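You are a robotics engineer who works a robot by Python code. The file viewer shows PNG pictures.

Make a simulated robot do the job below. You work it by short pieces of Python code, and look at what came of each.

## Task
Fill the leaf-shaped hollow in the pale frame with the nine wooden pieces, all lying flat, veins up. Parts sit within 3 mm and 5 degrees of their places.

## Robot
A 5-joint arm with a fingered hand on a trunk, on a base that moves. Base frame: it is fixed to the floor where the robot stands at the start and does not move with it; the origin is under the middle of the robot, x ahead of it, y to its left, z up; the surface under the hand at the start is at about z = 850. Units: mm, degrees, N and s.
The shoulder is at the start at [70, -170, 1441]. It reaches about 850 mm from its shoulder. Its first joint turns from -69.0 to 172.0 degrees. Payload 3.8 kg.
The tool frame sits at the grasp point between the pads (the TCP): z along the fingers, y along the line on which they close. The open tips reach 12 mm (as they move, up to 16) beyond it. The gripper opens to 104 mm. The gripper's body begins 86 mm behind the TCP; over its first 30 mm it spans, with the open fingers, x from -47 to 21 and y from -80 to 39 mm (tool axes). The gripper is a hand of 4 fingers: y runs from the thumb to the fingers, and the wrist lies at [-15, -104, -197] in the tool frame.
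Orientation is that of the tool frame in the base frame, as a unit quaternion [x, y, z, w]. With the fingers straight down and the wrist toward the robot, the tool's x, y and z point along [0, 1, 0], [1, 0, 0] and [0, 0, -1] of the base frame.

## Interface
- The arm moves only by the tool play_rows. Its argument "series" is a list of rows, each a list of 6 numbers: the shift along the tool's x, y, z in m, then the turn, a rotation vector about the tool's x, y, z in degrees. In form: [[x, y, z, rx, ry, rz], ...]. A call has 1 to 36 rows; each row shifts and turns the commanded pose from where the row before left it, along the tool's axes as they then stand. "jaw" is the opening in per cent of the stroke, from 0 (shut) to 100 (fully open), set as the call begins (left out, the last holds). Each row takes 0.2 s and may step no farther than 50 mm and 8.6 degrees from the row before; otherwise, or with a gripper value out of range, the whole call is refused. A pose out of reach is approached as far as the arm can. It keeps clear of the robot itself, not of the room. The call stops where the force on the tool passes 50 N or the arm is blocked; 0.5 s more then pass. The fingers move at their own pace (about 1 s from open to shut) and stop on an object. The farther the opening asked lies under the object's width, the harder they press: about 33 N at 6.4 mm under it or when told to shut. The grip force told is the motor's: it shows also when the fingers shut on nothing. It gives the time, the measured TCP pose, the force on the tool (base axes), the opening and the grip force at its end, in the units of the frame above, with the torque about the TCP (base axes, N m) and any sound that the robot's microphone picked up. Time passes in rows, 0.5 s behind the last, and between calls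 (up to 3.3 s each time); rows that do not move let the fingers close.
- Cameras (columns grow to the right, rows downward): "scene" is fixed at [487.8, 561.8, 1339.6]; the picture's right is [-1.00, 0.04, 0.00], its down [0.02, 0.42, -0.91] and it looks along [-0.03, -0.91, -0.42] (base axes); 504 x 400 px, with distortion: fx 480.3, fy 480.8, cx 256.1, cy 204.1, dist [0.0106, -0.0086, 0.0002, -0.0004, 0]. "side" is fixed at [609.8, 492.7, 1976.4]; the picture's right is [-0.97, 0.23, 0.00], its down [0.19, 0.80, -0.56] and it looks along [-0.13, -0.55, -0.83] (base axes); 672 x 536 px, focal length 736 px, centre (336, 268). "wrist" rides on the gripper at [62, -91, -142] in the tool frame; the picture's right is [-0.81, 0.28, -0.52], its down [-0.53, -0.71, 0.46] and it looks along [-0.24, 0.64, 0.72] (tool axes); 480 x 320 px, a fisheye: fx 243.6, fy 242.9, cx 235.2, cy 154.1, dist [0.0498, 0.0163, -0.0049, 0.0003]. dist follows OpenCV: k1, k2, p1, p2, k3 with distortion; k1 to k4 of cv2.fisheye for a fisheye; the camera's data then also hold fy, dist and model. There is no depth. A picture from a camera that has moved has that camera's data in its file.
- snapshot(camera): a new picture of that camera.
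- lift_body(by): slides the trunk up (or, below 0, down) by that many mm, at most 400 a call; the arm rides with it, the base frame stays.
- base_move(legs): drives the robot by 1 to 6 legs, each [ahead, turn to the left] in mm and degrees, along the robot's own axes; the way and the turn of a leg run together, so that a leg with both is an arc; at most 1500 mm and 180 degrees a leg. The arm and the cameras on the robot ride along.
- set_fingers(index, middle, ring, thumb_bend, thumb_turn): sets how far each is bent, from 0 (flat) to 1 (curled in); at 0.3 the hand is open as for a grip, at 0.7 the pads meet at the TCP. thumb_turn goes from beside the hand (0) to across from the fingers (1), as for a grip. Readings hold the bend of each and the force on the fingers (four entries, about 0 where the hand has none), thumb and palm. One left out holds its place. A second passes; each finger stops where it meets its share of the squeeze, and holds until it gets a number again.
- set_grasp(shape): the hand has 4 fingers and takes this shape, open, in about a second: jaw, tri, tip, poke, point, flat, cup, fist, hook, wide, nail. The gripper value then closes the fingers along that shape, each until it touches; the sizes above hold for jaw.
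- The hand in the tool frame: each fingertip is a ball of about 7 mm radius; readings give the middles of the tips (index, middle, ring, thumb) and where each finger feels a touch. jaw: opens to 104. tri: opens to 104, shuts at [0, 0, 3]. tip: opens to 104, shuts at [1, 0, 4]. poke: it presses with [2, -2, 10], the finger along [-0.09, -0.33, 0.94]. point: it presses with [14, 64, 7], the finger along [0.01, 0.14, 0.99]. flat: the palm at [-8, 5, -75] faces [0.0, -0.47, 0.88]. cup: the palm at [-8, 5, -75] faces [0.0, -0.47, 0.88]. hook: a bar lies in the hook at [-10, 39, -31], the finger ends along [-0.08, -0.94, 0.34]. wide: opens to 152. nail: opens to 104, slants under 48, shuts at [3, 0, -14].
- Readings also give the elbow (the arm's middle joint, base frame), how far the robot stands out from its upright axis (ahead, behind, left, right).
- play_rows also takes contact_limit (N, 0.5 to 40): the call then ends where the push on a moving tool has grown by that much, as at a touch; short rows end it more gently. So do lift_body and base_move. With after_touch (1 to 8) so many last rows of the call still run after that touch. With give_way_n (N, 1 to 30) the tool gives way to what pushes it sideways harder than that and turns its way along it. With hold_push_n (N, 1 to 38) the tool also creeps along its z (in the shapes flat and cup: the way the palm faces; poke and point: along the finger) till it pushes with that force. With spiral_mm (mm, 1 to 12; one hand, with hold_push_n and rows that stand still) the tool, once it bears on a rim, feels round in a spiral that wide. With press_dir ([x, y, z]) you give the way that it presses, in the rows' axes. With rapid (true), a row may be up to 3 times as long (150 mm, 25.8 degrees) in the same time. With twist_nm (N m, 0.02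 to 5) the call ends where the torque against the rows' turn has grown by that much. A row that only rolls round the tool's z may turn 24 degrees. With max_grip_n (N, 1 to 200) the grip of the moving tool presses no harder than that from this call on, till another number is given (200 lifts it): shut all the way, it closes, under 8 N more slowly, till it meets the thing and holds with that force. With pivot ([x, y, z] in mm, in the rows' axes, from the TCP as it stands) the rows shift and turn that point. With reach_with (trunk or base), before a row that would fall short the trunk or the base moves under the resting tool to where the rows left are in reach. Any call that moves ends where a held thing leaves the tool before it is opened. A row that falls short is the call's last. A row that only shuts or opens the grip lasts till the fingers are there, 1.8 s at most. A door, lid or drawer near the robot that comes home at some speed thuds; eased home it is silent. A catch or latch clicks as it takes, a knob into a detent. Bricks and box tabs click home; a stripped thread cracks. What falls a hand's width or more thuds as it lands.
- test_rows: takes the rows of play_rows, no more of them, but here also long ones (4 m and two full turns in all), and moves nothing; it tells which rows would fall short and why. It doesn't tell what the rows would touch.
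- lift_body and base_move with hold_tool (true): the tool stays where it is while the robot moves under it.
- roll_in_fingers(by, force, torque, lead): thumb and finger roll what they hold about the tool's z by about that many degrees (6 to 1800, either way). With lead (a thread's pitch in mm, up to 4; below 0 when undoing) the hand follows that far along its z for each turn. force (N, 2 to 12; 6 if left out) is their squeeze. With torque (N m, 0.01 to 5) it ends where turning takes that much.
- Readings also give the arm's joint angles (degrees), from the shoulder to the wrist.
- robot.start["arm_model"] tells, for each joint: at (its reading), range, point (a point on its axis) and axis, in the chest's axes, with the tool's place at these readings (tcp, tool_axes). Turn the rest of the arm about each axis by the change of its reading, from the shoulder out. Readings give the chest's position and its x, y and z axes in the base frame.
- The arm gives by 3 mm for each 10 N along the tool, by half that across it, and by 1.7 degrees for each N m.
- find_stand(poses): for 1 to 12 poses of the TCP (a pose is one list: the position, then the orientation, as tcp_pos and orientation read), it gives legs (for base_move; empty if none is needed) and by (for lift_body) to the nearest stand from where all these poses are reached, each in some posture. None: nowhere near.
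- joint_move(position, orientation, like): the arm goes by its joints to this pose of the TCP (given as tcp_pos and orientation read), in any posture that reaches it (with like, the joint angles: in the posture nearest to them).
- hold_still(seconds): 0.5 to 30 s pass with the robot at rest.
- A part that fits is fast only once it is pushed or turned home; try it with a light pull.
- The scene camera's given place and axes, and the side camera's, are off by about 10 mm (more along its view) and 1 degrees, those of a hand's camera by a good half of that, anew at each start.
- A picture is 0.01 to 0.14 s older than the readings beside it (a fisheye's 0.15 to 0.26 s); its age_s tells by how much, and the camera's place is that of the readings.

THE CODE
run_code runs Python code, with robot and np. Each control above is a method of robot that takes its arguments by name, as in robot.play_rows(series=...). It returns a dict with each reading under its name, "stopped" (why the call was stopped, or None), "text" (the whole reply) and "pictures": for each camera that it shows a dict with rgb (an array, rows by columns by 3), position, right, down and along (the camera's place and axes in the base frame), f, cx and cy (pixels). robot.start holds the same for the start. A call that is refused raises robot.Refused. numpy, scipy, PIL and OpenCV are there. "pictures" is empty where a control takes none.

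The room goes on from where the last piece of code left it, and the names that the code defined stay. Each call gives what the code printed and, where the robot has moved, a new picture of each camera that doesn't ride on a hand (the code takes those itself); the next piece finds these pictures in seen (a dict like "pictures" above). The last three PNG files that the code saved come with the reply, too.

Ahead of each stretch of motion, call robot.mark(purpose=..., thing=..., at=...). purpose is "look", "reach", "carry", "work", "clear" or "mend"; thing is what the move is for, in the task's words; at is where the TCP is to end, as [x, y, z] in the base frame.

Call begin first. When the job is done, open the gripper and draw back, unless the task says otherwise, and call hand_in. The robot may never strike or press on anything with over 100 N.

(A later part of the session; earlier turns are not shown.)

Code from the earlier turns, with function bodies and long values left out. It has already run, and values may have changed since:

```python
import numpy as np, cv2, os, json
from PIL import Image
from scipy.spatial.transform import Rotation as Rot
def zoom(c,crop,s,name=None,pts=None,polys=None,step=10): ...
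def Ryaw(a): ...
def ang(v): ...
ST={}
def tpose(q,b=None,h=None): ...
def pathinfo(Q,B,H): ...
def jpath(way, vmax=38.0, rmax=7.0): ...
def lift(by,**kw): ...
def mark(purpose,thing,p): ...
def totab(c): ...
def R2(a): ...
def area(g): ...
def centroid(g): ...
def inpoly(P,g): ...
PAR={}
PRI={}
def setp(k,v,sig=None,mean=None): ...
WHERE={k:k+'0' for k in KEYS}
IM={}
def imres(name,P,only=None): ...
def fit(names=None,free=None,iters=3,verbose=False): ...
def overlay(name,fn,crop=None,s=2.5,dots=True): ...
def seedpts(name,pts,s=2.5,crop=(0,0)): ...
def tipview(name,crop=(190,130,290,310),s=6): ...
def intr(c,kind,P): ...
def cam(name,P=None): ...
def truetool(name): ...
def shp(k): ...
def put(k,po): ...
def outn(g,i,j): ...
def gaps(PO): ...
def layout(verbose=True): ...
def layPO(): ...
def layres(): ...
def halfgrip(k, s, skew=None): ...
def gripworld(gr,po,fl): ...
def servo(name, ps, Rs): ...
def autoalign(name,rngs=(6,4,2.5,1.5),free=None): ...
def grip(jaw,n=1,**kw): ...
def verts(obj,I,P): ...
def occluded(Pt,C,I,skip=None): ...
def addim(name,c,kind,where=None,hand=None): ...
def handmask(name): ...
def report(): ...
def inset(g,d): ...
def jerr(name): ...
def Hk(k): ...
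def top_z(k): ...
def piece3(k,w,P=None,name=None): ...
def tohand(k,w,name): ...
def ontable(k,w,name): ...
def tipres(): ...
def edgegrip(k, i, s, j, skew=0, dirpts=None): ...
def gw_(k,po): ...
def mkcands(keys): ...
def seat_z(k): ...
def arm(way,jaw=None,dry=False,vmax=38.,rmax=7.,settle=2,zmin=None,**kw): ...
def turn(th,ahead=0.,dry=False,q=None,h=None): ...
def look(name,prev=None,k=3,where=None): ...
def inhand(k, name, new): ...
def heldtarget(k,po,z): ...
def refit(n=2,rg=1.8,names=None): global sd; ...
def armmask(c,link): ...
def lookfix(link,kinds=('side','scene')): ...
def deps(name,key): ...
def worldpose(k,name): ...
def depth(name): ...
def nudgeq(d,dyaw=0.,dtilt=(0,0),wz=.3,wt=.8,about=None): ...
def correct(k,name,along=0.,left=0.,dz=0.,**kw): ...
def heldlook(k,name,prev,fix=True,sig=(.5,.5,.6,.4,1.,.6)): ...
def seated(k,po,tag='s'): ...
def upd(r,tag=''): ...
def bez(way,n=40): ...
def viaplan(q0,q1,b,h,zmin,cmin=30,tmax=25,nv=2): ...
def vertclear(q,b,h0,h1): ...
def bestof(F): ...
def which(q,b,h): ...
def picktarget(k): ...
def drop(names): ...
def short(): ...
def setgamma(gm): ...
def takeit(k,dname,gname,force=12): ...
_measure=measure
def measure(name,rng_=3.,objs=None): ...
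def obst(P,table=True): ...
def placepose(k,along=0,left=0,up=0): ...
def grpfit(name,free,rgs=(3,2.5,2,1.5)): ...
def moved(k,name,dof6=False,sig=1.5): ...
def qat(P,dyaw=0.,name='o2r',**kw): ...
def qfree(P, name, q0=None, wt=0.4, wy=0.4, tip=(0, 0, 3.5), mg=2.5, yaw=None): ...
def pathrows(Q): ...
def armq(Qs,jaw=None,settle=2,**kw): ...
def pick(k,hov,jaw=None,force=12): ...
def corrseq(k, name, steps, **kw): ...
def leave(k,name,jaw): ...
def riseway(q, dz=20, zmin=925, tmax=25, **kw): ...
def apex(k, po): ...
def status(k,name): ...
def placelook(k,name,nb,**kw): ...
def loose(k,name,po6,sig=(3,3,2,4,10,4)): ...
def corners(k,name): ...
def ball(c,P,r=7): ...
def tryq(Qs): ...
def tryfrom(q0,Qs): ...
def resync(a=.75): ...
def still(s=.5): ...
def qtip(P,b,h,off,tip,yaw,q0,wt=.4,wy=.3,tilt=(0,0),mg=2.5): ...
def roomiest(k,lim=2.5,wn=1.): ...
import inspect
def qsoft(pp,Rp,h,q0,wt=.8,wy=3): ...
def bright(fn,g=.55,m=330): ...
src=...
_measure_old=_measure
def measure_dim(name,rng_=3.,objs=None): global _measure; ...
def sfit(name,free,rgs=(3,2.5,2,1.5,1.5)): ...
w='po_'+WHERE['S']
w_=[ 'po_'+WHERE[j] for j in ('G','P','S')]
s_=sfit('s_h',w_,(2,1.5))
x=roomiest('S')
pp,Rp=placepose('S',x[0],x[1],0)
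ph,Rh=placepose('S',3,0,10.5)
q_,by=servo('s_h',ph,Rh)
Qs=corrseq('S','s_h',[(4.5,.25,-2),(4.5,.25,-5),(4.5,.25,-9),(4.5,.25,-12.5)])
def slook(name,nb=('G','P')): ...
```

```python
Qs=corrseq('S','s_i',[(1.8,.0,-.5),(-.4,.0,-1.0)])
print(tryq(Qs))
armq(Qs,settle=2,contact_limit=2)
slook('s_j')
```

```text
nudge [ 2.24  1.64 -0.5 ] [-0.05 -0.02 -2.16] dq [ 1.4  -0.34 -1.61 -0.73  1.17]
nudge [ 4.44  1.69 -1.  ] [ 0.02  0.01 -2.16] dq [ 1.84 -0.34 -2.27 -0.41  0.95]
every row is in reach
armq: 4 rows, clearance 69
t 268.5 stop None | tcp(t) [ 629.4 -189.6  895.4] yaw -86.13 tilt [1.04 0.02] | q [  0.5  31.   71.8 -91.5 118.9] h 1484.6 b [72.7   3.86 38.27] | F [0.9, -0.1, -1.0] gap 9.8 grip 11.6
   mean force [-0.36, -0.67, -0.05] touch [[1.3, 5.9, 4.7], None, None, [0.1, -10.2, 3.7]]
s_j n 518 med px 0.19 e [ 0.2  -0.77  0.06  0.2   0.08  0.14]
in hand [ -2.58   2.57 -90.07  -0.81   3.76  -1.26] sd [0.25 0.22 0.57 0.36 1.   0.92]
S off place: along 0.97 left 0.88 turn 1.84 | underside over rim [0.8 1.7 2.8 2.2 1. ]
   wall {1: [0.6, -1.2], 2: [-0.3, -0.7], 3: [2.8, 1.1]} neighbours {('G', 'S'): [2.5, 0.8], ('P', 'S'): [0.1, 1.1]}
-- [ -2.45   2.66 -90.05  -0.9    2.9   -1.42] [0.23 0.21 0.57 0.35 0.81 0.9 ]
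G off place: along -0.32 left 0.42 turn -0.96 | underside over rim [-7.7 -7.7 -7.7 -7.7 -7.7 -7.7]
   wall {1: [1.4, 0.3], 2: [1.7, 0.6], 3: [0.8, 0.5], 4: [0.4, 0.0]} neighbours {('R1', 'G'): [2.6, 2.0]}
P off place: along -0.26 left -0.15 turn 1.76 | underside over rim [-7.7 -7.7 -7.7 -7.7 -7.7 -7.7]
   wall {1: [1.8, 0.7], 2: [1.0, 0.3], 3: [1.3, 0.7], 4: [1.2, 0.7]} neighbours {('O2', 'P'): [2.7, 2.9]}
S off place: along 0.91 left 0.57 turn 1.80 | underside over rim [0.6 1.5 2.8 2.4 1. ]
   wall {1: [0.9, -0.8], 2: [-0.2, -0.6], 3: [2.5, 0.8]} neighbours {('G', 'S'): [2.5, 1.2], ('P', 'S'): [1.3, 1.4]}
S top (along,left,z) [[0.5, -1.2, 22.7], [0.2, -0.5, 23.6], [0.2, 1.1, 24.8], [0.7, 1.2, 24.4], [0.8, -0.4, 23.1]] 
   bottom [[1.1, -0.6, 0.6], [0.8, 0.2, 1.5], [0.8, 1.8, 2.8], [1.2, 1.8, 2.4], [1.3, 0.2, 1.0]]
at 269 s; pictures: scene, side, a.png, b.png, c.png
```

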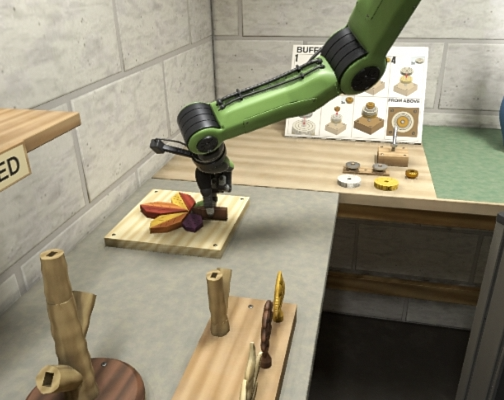

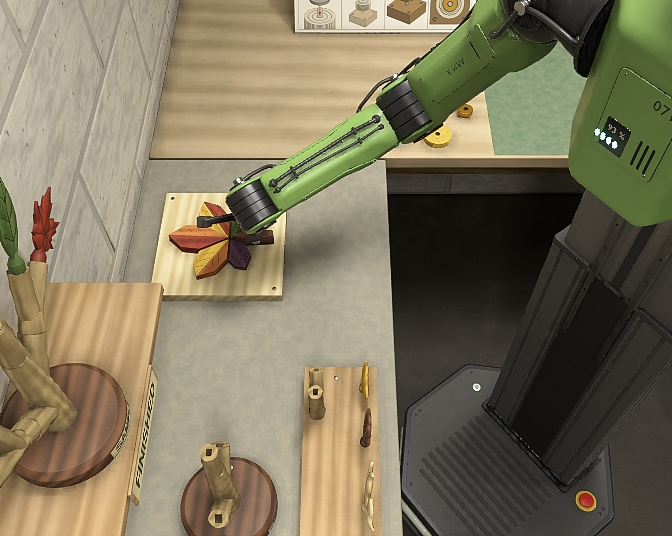

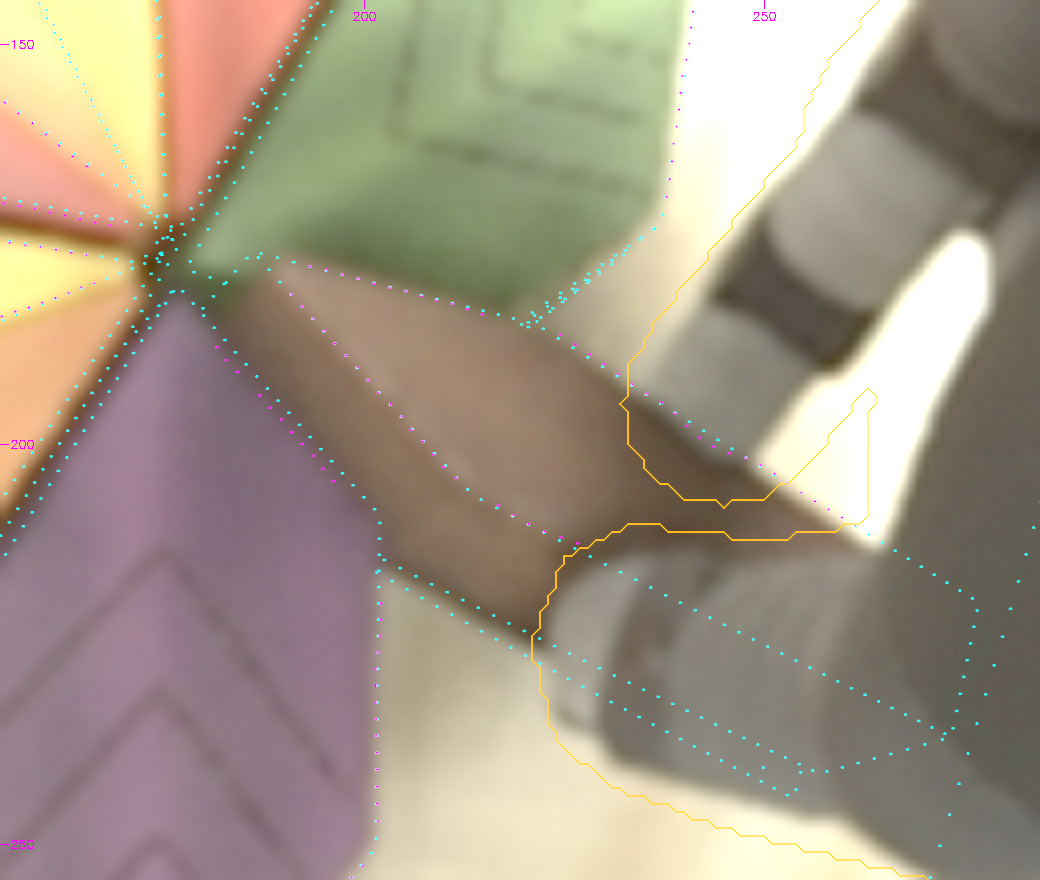

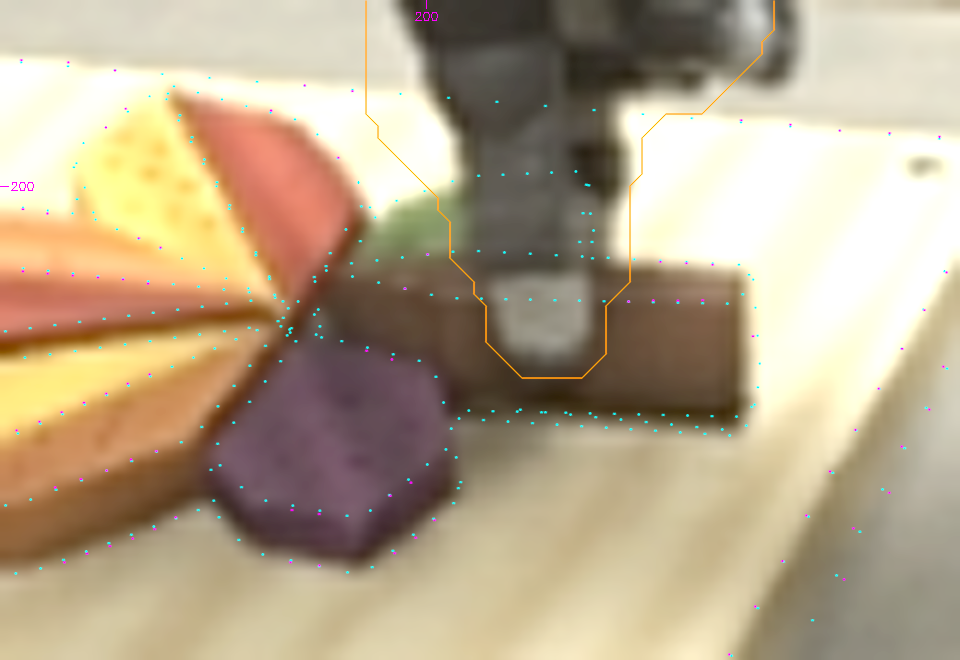

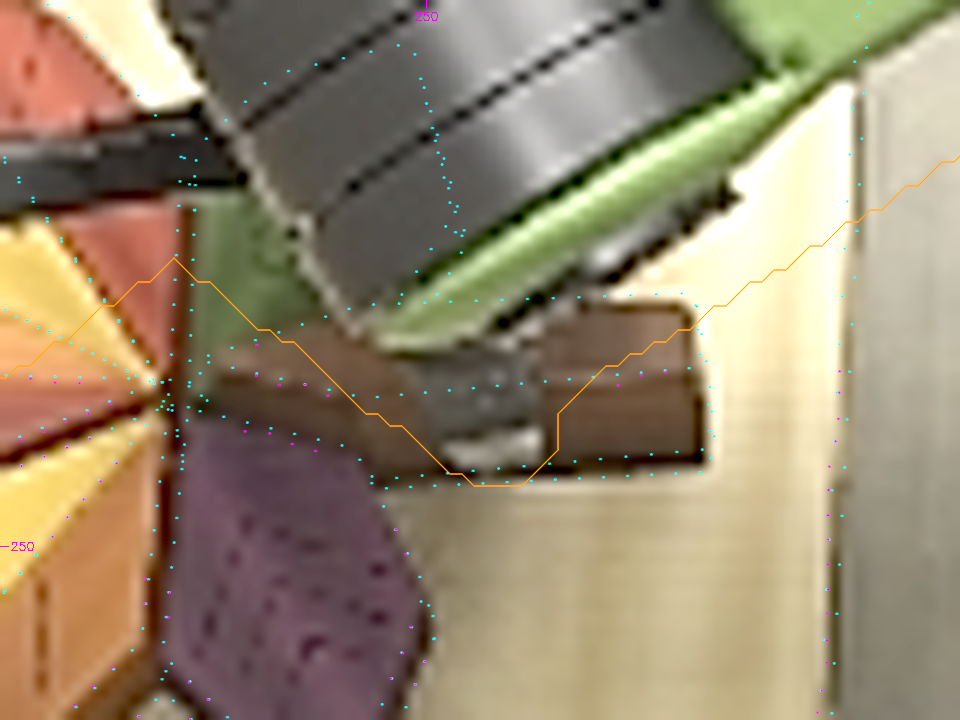

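```python
def tile(names,crop,s,fn,g=.6,m=310,cols=2):
    ims=[np.clip((zoom(IM[n]['c'],crop,s,step=20)/255.)**g*m,0,255).astype(np.uint8) for n in names]
    while len(ims)%cols: ims.append(ims[-1]*0)
    Image.fromarray(np.vstack([np.hstack(ims[i:i+cols]) for i in range(0,len(ims),cols)])).save(fn)
tile(['s_b_side','s_h_side','s_i_side','s_j_side'],(215,200,285,275),8,'a.png')
tile(['s_g','s_h','s_i','s_j'],(170,150,280,240),5.5,'b.png',.55,330)
def dif(a,b,crop,s):
    x0,y0,x1,y1=crop; A=IM[a]['f'][y0:y1,x0:x1];B=IM[b]['f'][y0:y1,x0:x1]
    return cv2.resize(np.clip(128+(B-A)*3,0,255).astype(np.uint8),None,fx=s,fy=s,interpolation=cv2.INTER_CUBIC)
Image.fromarray(np.hstack([dif('s_h_side','s_i_side',(215,200,285,275),8),dif('s_i_side','s_j_side',(215,200,285,275),8)])).save('c.png')
for n in('s_g','s_h','s_i','s_j'): print(n,IM[n]['tips'][[0,3]].tolist())
```

```text
s_g [[2.7, 9.8, 4.1], [0.7, -16.4, 2.5]]
s_h [[1.2, 10.2, 3.6], [0.3, -16.4, 2.8]]
s_i [[1.2, 10.2, 3.6], [0.3, -16.4, 2.8]]
s_j [[1.2, 10.2, 3.6], [-0.1, -15.9, 3.4]]
at 269 s; pictures: a.png, b.png, c.png
```

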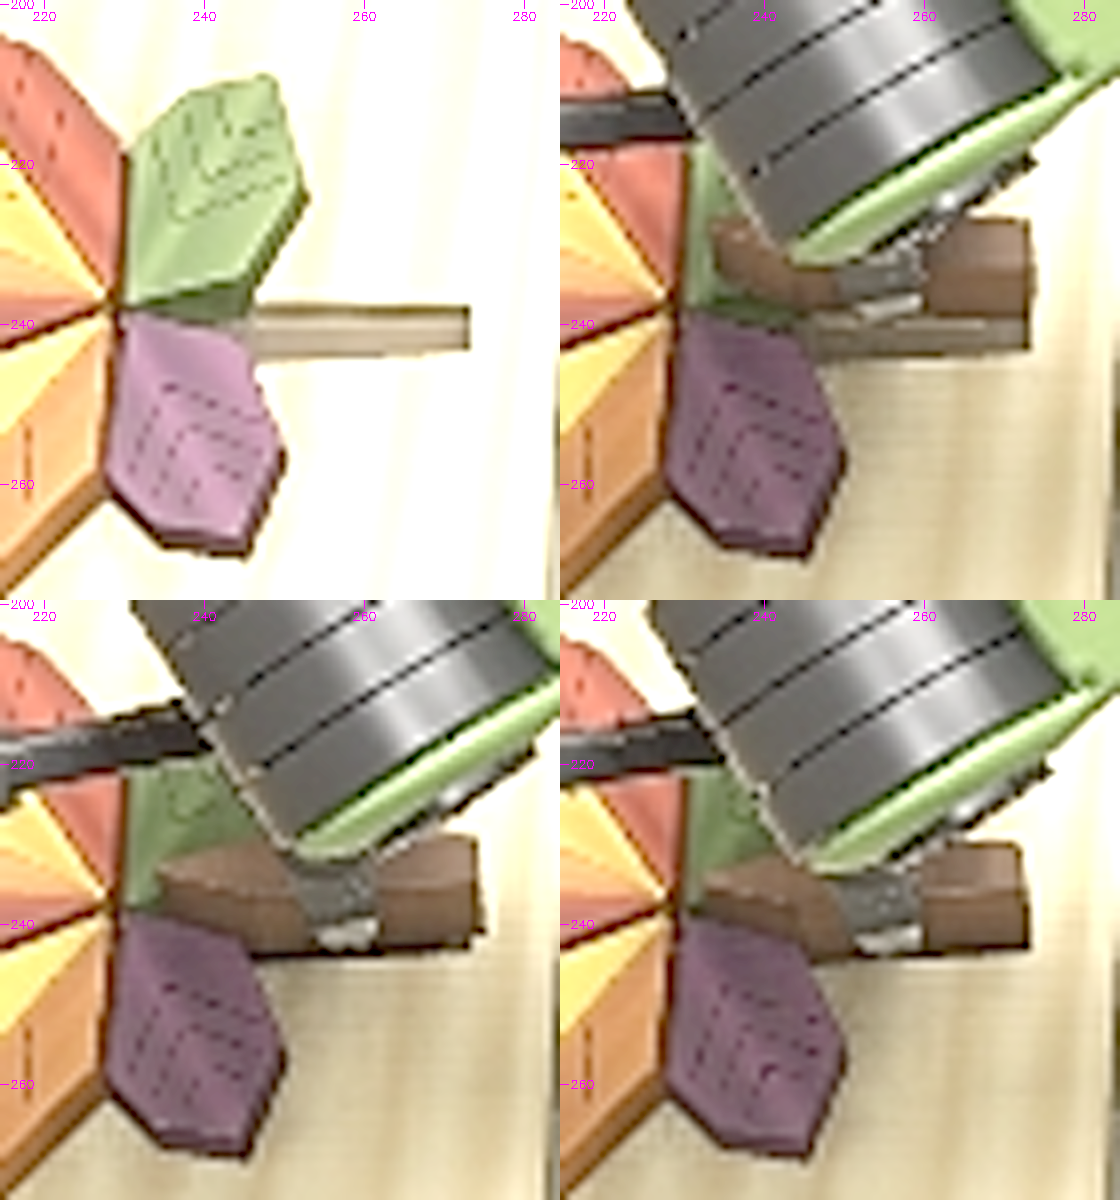

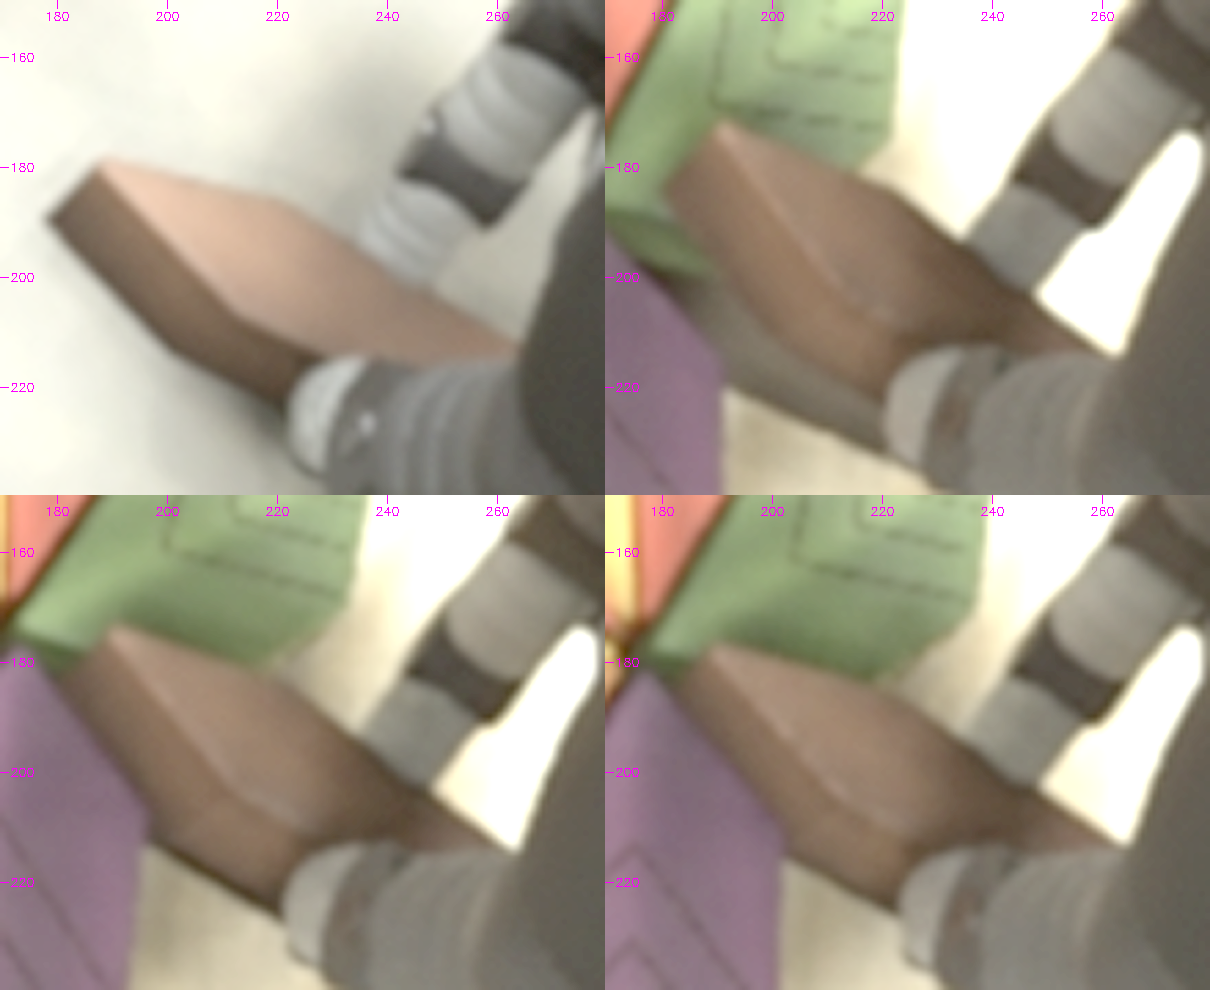

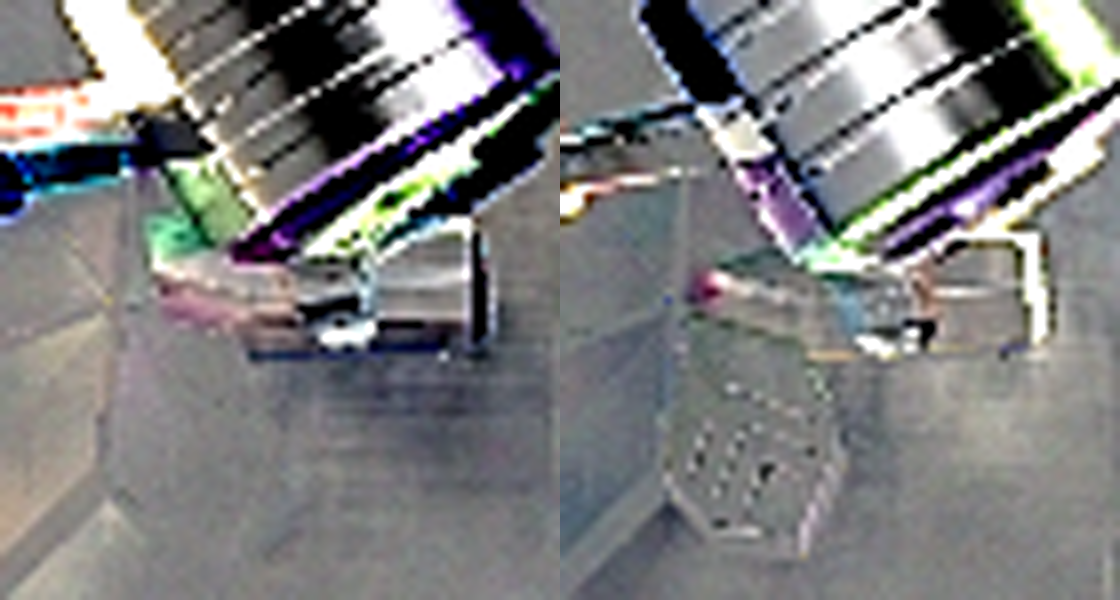

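```python
Qs=corrseq('S','s_j',[(-.5,-.35,-.3),(-.5,-.35,-1.5),(-.5,-.35,-3.5)])
print(tryq(Qs))
armq(Qs,settle=2,contact_limit=2)
slook('s_k')
print(IM['s_k']['tips'][[0,3]].tolist())
```

```text
nudge [ 1.31  1.06 -0.3 ] [-0.09 -0.02 -1.8 ] dq [ 1.06 -0.25 -1.24 -0.62  1.05]
nudge [ 1.31  1.04 -1.5 ] [-0.02 -0.   -1.8 ] dq [ 1.13 -0.32 -1.54 -0.35  1.03]
nudge [ 1.32  1.01 -3.5 ] [ 0.11  0.03 -1.8 ] dq [ 1.25 -0.42 -2.05  0.09  1.  ]
every row is in reach
armq: 5 rows, clearance 66
t 269.9 stop stopped in row 4: the force on the tool changed by as much as was asked; the commanded pose now lies on the row's line, as far along as the tool got | tcp(t) [ 631.4 -188.6  894. ] yaw -87.75 tilt [ 1.15 -0.01] | q [  1.6  30.7  70.  -91.6 119.7] h 1483.6 b [72.74  3.85 38.27] | F [-2.2, -1.3, 0.0] gap 10.1 grip 11.8
   mean force None touch [[2.1, 5.8, 3.6], None, None, [0.4, -10.1, 3.2]]
s_k n 580 med px 0.16 e [-0.16 -0.46 -0.05  0.15  0.17  0.1 ]
in hand [ -2.12   2.3  -90.79  -0.79   4.1   -1.19] sd [0.26 0.22 0.57 0.36 1.05 0.9 ]
S off place: along -0.10 left 0.69 turn -0.52 | underside over rim [-1.7 -0.7  0.4 -0.3 -1.6]
   wall {1: [0.1, 0.4], 2: [0.6, 0.7], 3: [1.2, 1.6]} neighbours {('G', 'S'): [0.4, 0.2], ('P', 'S'): [2.7, 1.7]}
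-- [ -1.98   2.39 -90.77  -0.89   3.1   -1.36] [0.25 0.21 0.58 0.36 0.89 0.9 ]
G off place: along -0.31 left 0.42 turn -0.82 | underside over rim [-7.7 -7.7 -7.7 -7.7 -7.7 -7.7]
   wall {1: [1.4, 0.3], 2: [1.7, 0.7], 3: [0.8, 0.5], 4: [0.3, 0.0]} neighbours {('R1', 'G'): [2.7, 1.9]}
P off place: along -0.14 left -0.15 turn 1.69 | underside over rim [-7.7 -7.7 -7.7 -7.7 -7.7 -7.7]
   wall {1: [1.7, 0.8], 2: [0.9, 0.2], 3: [1.2, 0.6], 4: [1.2, 0.6]} neighbours {('O2', 'P'): [2.7, 3.0]}
S off place: along -0.13 left 0.50 turn -0.49 | underside over rim [-1.9 -1.   0.2 -0.2 -1.6]
   wall {1: [0.4, 0.6], 2: [0.6, 0.8], 3: [1.1, 1.4]} neighbours {('G', 'S'): [0.6, 0.4], ('P', 'S'): [2.5, 1.6]}
S top (along,left,z) [[-0.5, 0.3, 20.1], [-0.5, 0.1, 21.0], [-0.5, -0.3, 22.3], [-0.6, -0.3, 21.8], [-0.6, 0.1, 20.5]] 
   bottom [[0.0, 1.0, -1.9], [0.1, 0.8, -1.0], [0.1, 0.4, 0.2], [-0.1, 0.4, -0.2], [-0.1, 0.8, -1.6]]
[[1.2, 10.2, 3.6], [0.4, -16.1, 2.2]]
at 270 s; pictures: scene, side, a.png, b.png, c.png
```

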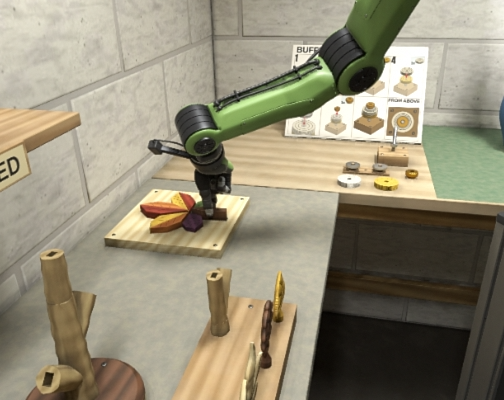

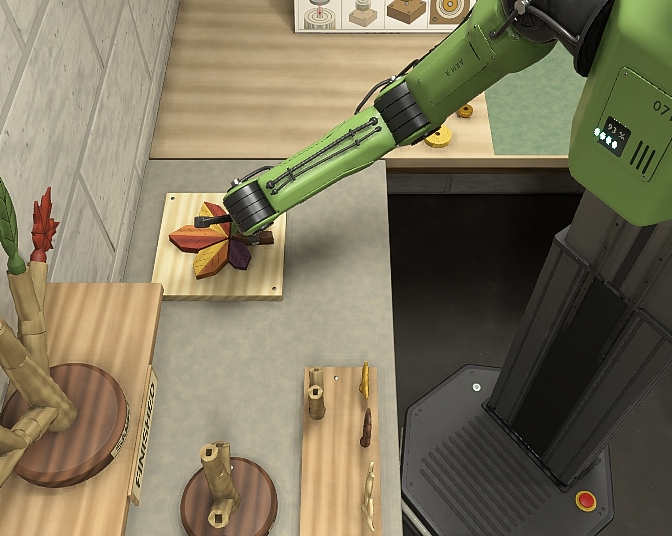

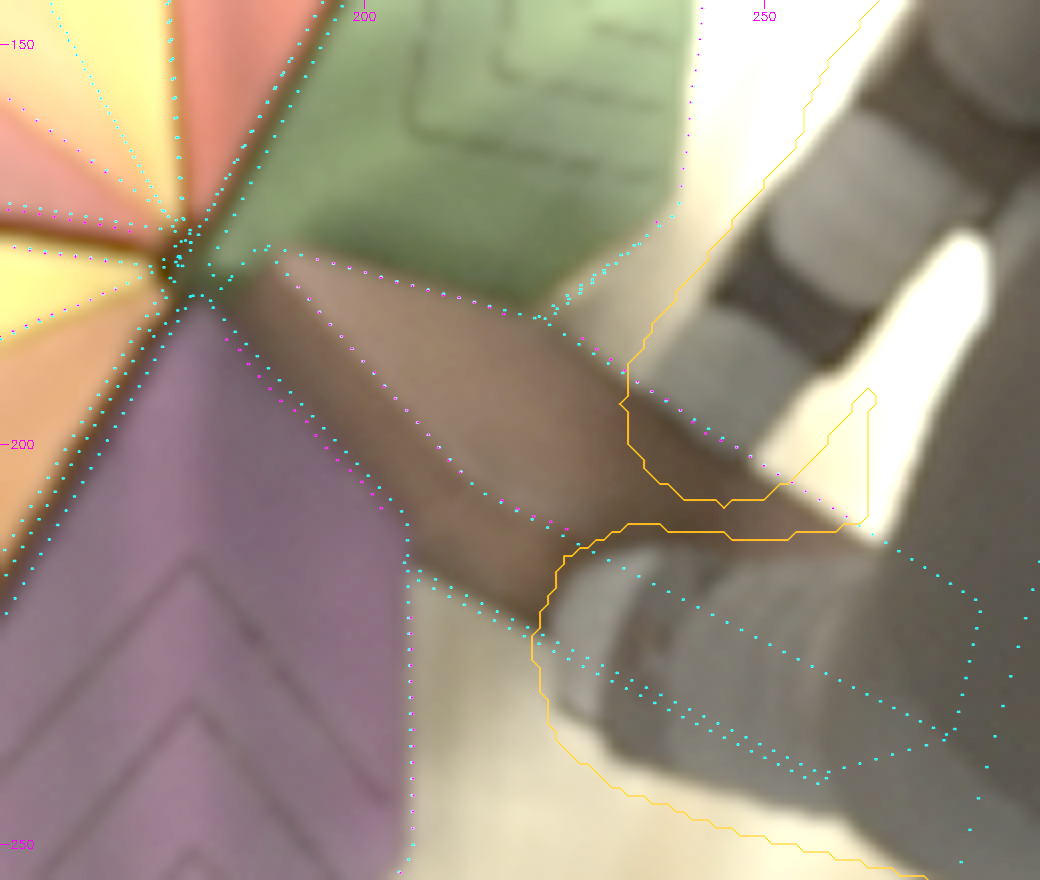

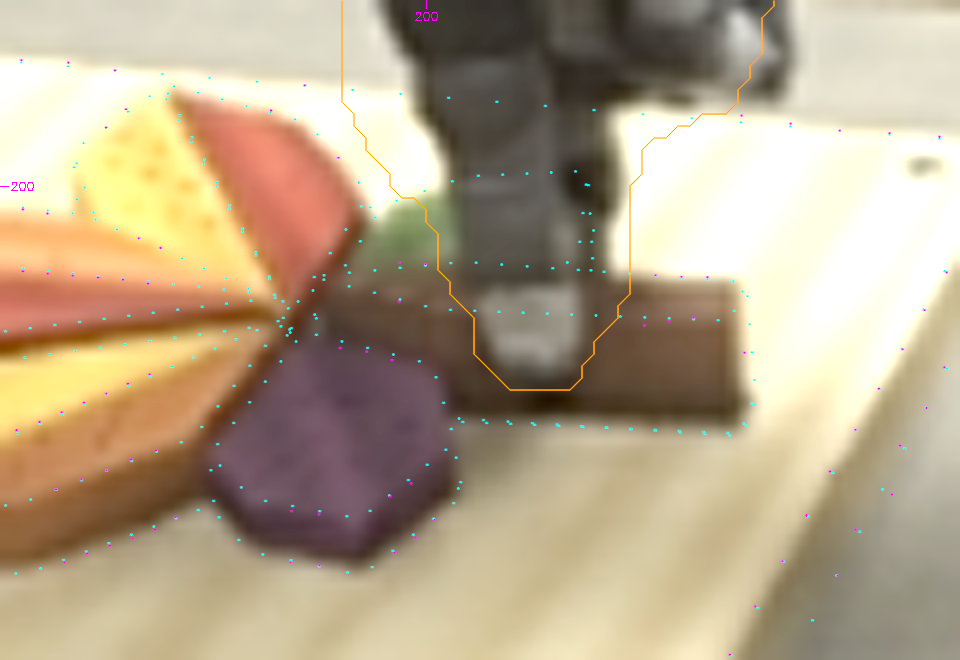

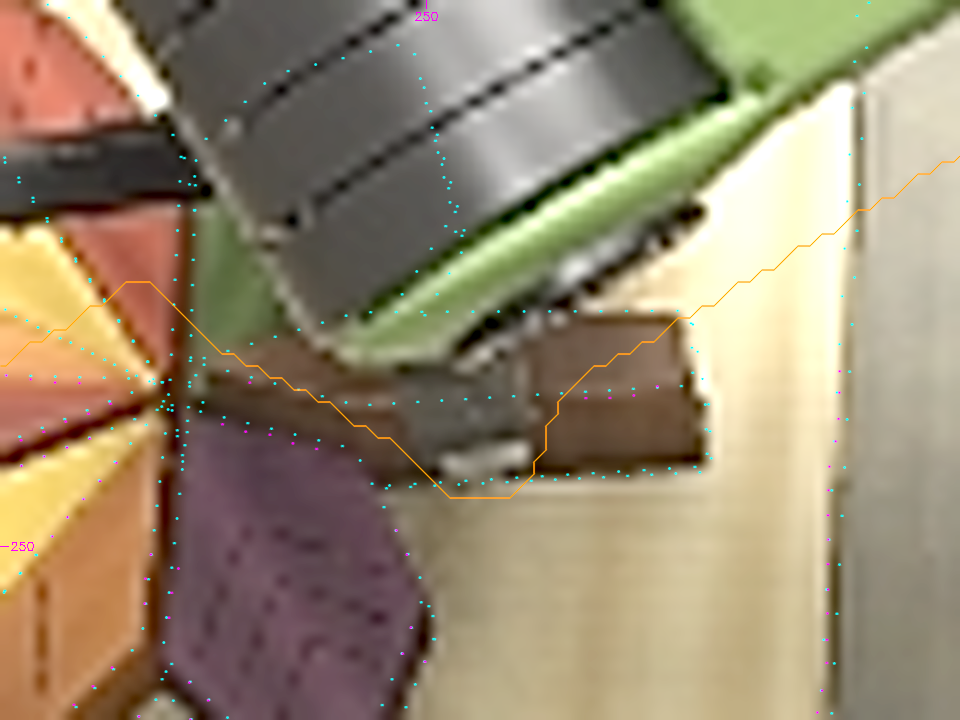

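```python
lift(-7.0,contact_limit=4)
still()
slook('s_l')
print(IM['s_l']['tips'][[0,3]].tolist(), ST['r'].get('mean force'))
```

```text
t 270.9 stop the force on the tool changed by as much as was asked; the commanded pose is now the measured one | tcp(t) [ 630.9 -189.8  892.6] yaw -87.73 tilt [0.92 0.02] | q [  1.4  30.9  70.6 -92.  119.7] h 1482.6 b [72.7   3.7  38.27] | F [-2.0, -0.9, 2.0] gap 10.0 grip 11.9
t 271.4 stop None | tcp(t) [ 630.7 -189.8  892.6] yaw -87.62 tilt [0.92 0.02] | q [  1.4  30.9  70.6 -91.9 119.7] h 1482.6 b [72.64  3.57 38.27] | F [-1.9, -1.1, 1.2] gap 10.0 grip 12.2
s_l n 578 med px 0.15 e [ 0.12 -0.35 -0.36  0.13  0.1   0.06]
in hand [ -1.8    2.44 -91.22  -0.64   2.47  -0.36] sd [0.27 0.23 0.64 0.37 1.01 0.97]
S off place: along -0.24 left 1.04 turn -0.83 | underside over rim [-2.1 -1.8 -1.4 -1.8 -2.2]
   wall {1: [-0.3, 0.3], 2: [0.7, 0.9], 3: [1.4, 2.1]} neighbours {('G', 'S'): [-0.2, -0.3], ('P', 'S'): [3.3, 2.1]}
-- [ -1.61   2.52 -91.42  -0.81   1.24  -0.94] [0.28 0.23 0.74 0.42 0.87 1.11]
G off place: along -0.31 left 0.39 turn -0.74 | underside over rim [-7.7 -7.7 -7.7 -7.7 -7.7 -7.7]
   wall {1: [1.3, 0.3], 2: [1.7, 0.7], 3: [0.8, 0.5], 4: [0.3, 0.1]} neighbours {('R1', 'G'): [2.8, 1.9]}
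P off place: along -0.22 left -0.22 turn 1.91 | underside over rim [-7.7 -7.7 -7.7 -7.7 -7.7 -7.7]
   wall {1: [1.9, 0.8], 2: [1.0, 0.2], 3: [1.3, 0.6], 4: [1.2, 0.6]} neighbours {('O2', 'P'): [2.5, 2.9]}
S off place: along -0.18 left 0.89 turn -1.03 | underside over rim [-2.8 -2.3 -1.4 -1.5 -2.4]
   wall {1: [-0.2, 0.6], 2: [0.6, 0.9], 3: [1.1, 2.0]} neighbours {('G', 'S'): [-0.2, -0.2], ('P', 'S'): [3.3, 2.0]}
S top (along,left,z) [[-0.4, 1.6, 19.2], [-0.3, 1.2, 19.7], [-0.4, 0.2, 20.6], [-0.6, 0.2, 20.6], [-0.6, 1.1, 19.7]] 
   bottom [[-0.1, 1.7, -2.8], [0.1, 1.2, -2.3], [0.0, 0.3, -1.4], [-0.2, 0.3, -1.5], [-0.2, 1.2, -2.4]]
[[1.2, 11.2, 5.4], [0.4, -14.9, 1.7]] [-1.09, -1.11, 1.41]
at 271 s; pictures: scene, side, a.png, b.png, c.png
```

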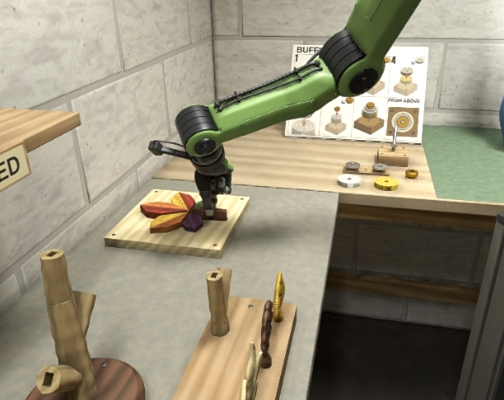

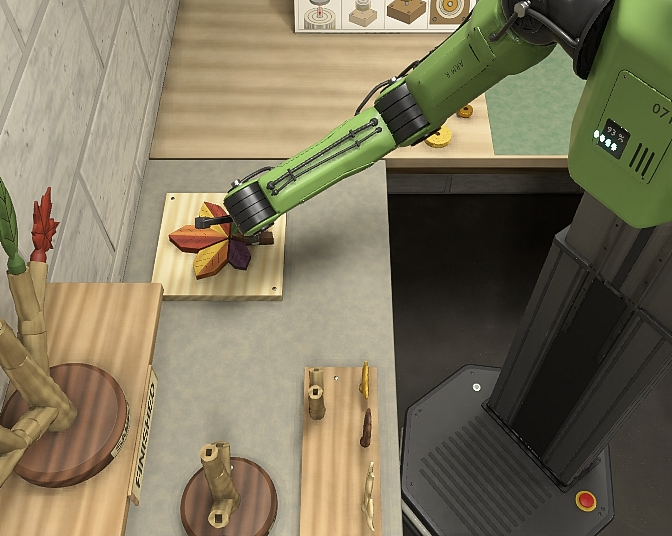

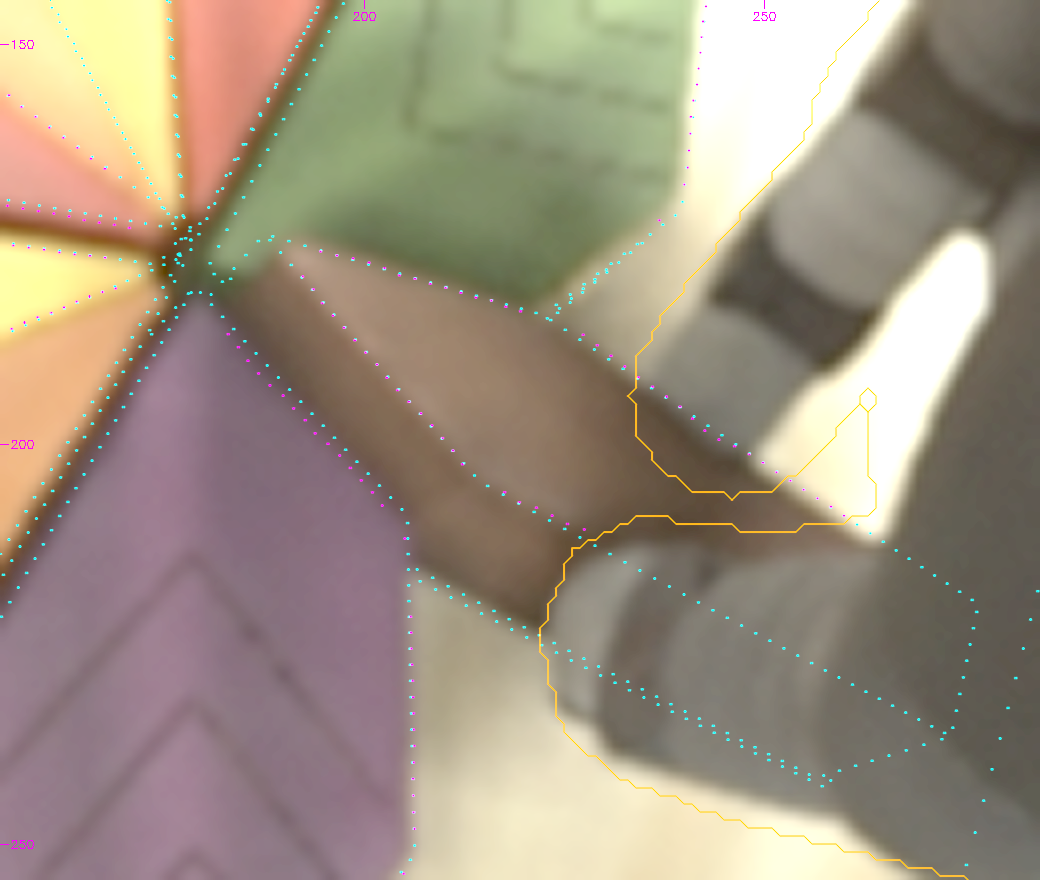

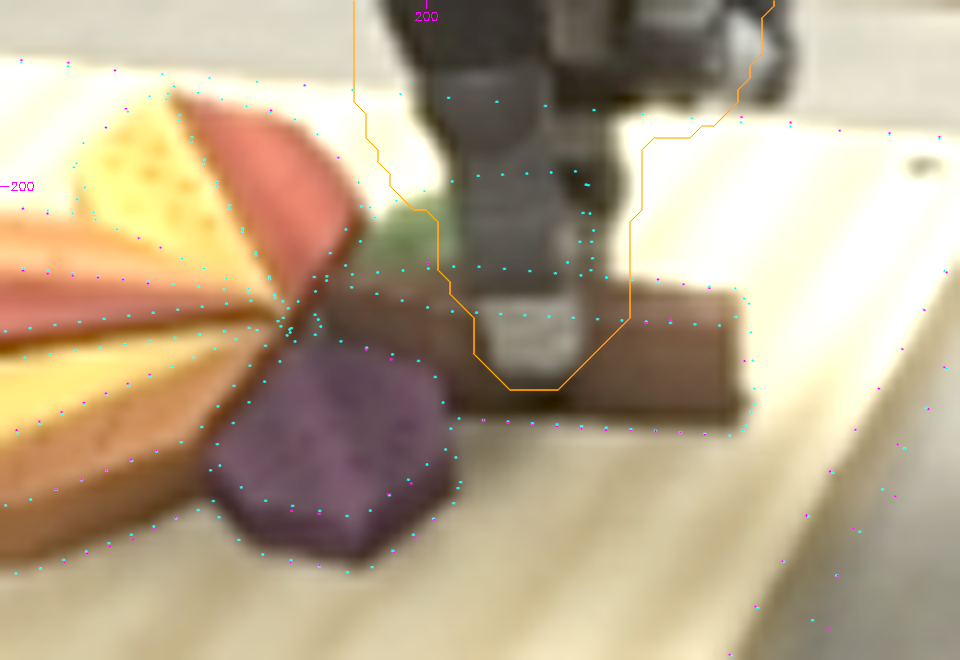

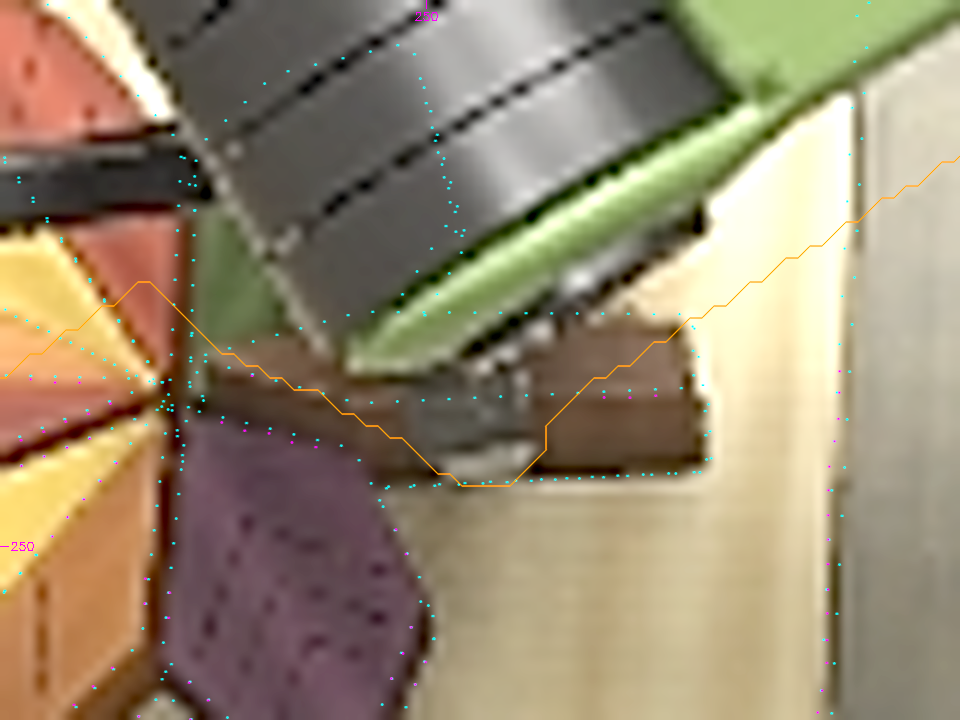

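```python
resync(1.)
Qs=[nudgeq(np.array(d_),wz=1) for d_ in [(-.4,-.4,-.7),(-.4,-.4,-2.5),(-.4,-.4,-4.5),(-.4,-.4,-6.4)]]
print(tryq(Qs))
armq(Qs,settle=2,contact_limit=6)
slook('s_m')
print(IM['s_m']['tips'][[0,3]].tolist(), ST['r'].get('mean force'))
```

```text
resync [  1.4  30.9  70.6 -91.9 119.7]
nudge [-0.4 -0.4 -0.7] [ 0.  0. -0.] dq [-0.06 -0.02 -0.08  0.13  0.03]
nudge [-0.4 -0.4 -2.5] [ 0.12  0.03 -0.  ] dq [ 0.05 -0.11 -0.53  0.53  0.  ]
nudge [-0.4 -0.4 -4.5] [ 0.25  0.06 -0.  ] dq [ 0.18 -0.22 -1.04  0.97 -0.03]
nudge [-0.4 -0.4 -6.4] [ 0.37  0.09 -0.  ] dq [ 0.3  -0.32 -1.53  1.4  -0.07]
every row is in reach
armq: 6 rows, clearance 61
t 272.7 stop stopped in row 4: the force on the tool changed by as much as was asked; the commanded pose now lies on the row's line, as far along as the tool got | tcp(t) [ 630.9 -189.8  891.5] yaw -87.73 tilt [1.07 0.35] | q [  1.5  30.8  70.3 -91.6 119.8] h 1480.6 b [72.66  3.51 38.27] | F [-2.8, -3.3, 2.1] gap 10.3 grip 11.7
   mean force None touch [[1.1, 7.2, 4.1], None, None, [-0.3, -10.0, 2.6]]
s_m n 582 med px 0.17 e [ 0.06 -0.51  0.13  0.18  0.23  0.06]
in hand [ -0.95   2.19 -91.97  -0.43  -0.46  -1.01] sd [0.32 0.25 0.85 0.46 1.02 1.22]
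S off place: along -0.16 left 1.23 turn -1.62 | underside over rim [-3.5 -3.3 -2.4 -2.  -2.8]
   wall {1: [-0.7, 0.6], 2: [0.5, 0.9], 3: [1.1, 2.5]} neighbours {('G', 'S'): [-1.0, -0.6], ('P', 'S'): [4.1, 2.5]}
-- [ -0.75   2.33 -92.23  -0.55  -1.92  -1.69] [0.3  0.24 0.86 0.46 0.8  1.19]
G off place: along -0.32 left 0.42 turn -0.72 | underside over rim [-7.7 -7.7 -7.7 -7.7 -7.7 -7.7]
   wall {1: [1.3, 0.3], 2: [1.7, 0.7], 3: [0.7, 0.5], 4: [0.3, 0.0]} neighbours {('R1', 'G'): [2.8, 1.9]}
P off place: along -0.24 left -0.24 turn 2.08 | underside over rim [-7.7 -7.7 -7.7 -7.7 -7.7 -7.7]
   wall {1: [1.9, 0.8], 2: [1.1, 0.2], 3: [1.4, 0.6], 4: [1.3, 0.6]} neighbours {('O2', 'P'): [2.4, 2.9]}
S off place: along -0.13 left 1.01 turn -1.82 | underside over rim [-4.1 -3.9 -2.3 -1.5 -2.9]
   wall {1: [-0.6, 0.9], 2: [0.5, 1.0], 3: [0.8, 2.3]} neighbours {('G', 'S'): [-0.9, -0.4], ('P', 'S'): [4.1, 2.3]}
S top (along,left,z) [[-0.5, 3.3, 17.9], [-0.3, 2.5, 18.1], [-0.4, 0.8, 19.7], [-0.8, 0.8, 20.5], [-0.9, 2.5, 19.1]] 
   bottom [[0.1, 2.0, -4.1], [0.3, 1.2, -3.9], [0.2, -0.4, -2.3], [-0.2, -0.4, -1.5], [-0.3, 1.2, -2.9]]
[[1.2, 11.2, 5.4], [0.4, -14.9, 1.7]] None
at 273 s; pictures: scene, side, a.png, b.png, c.png
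```

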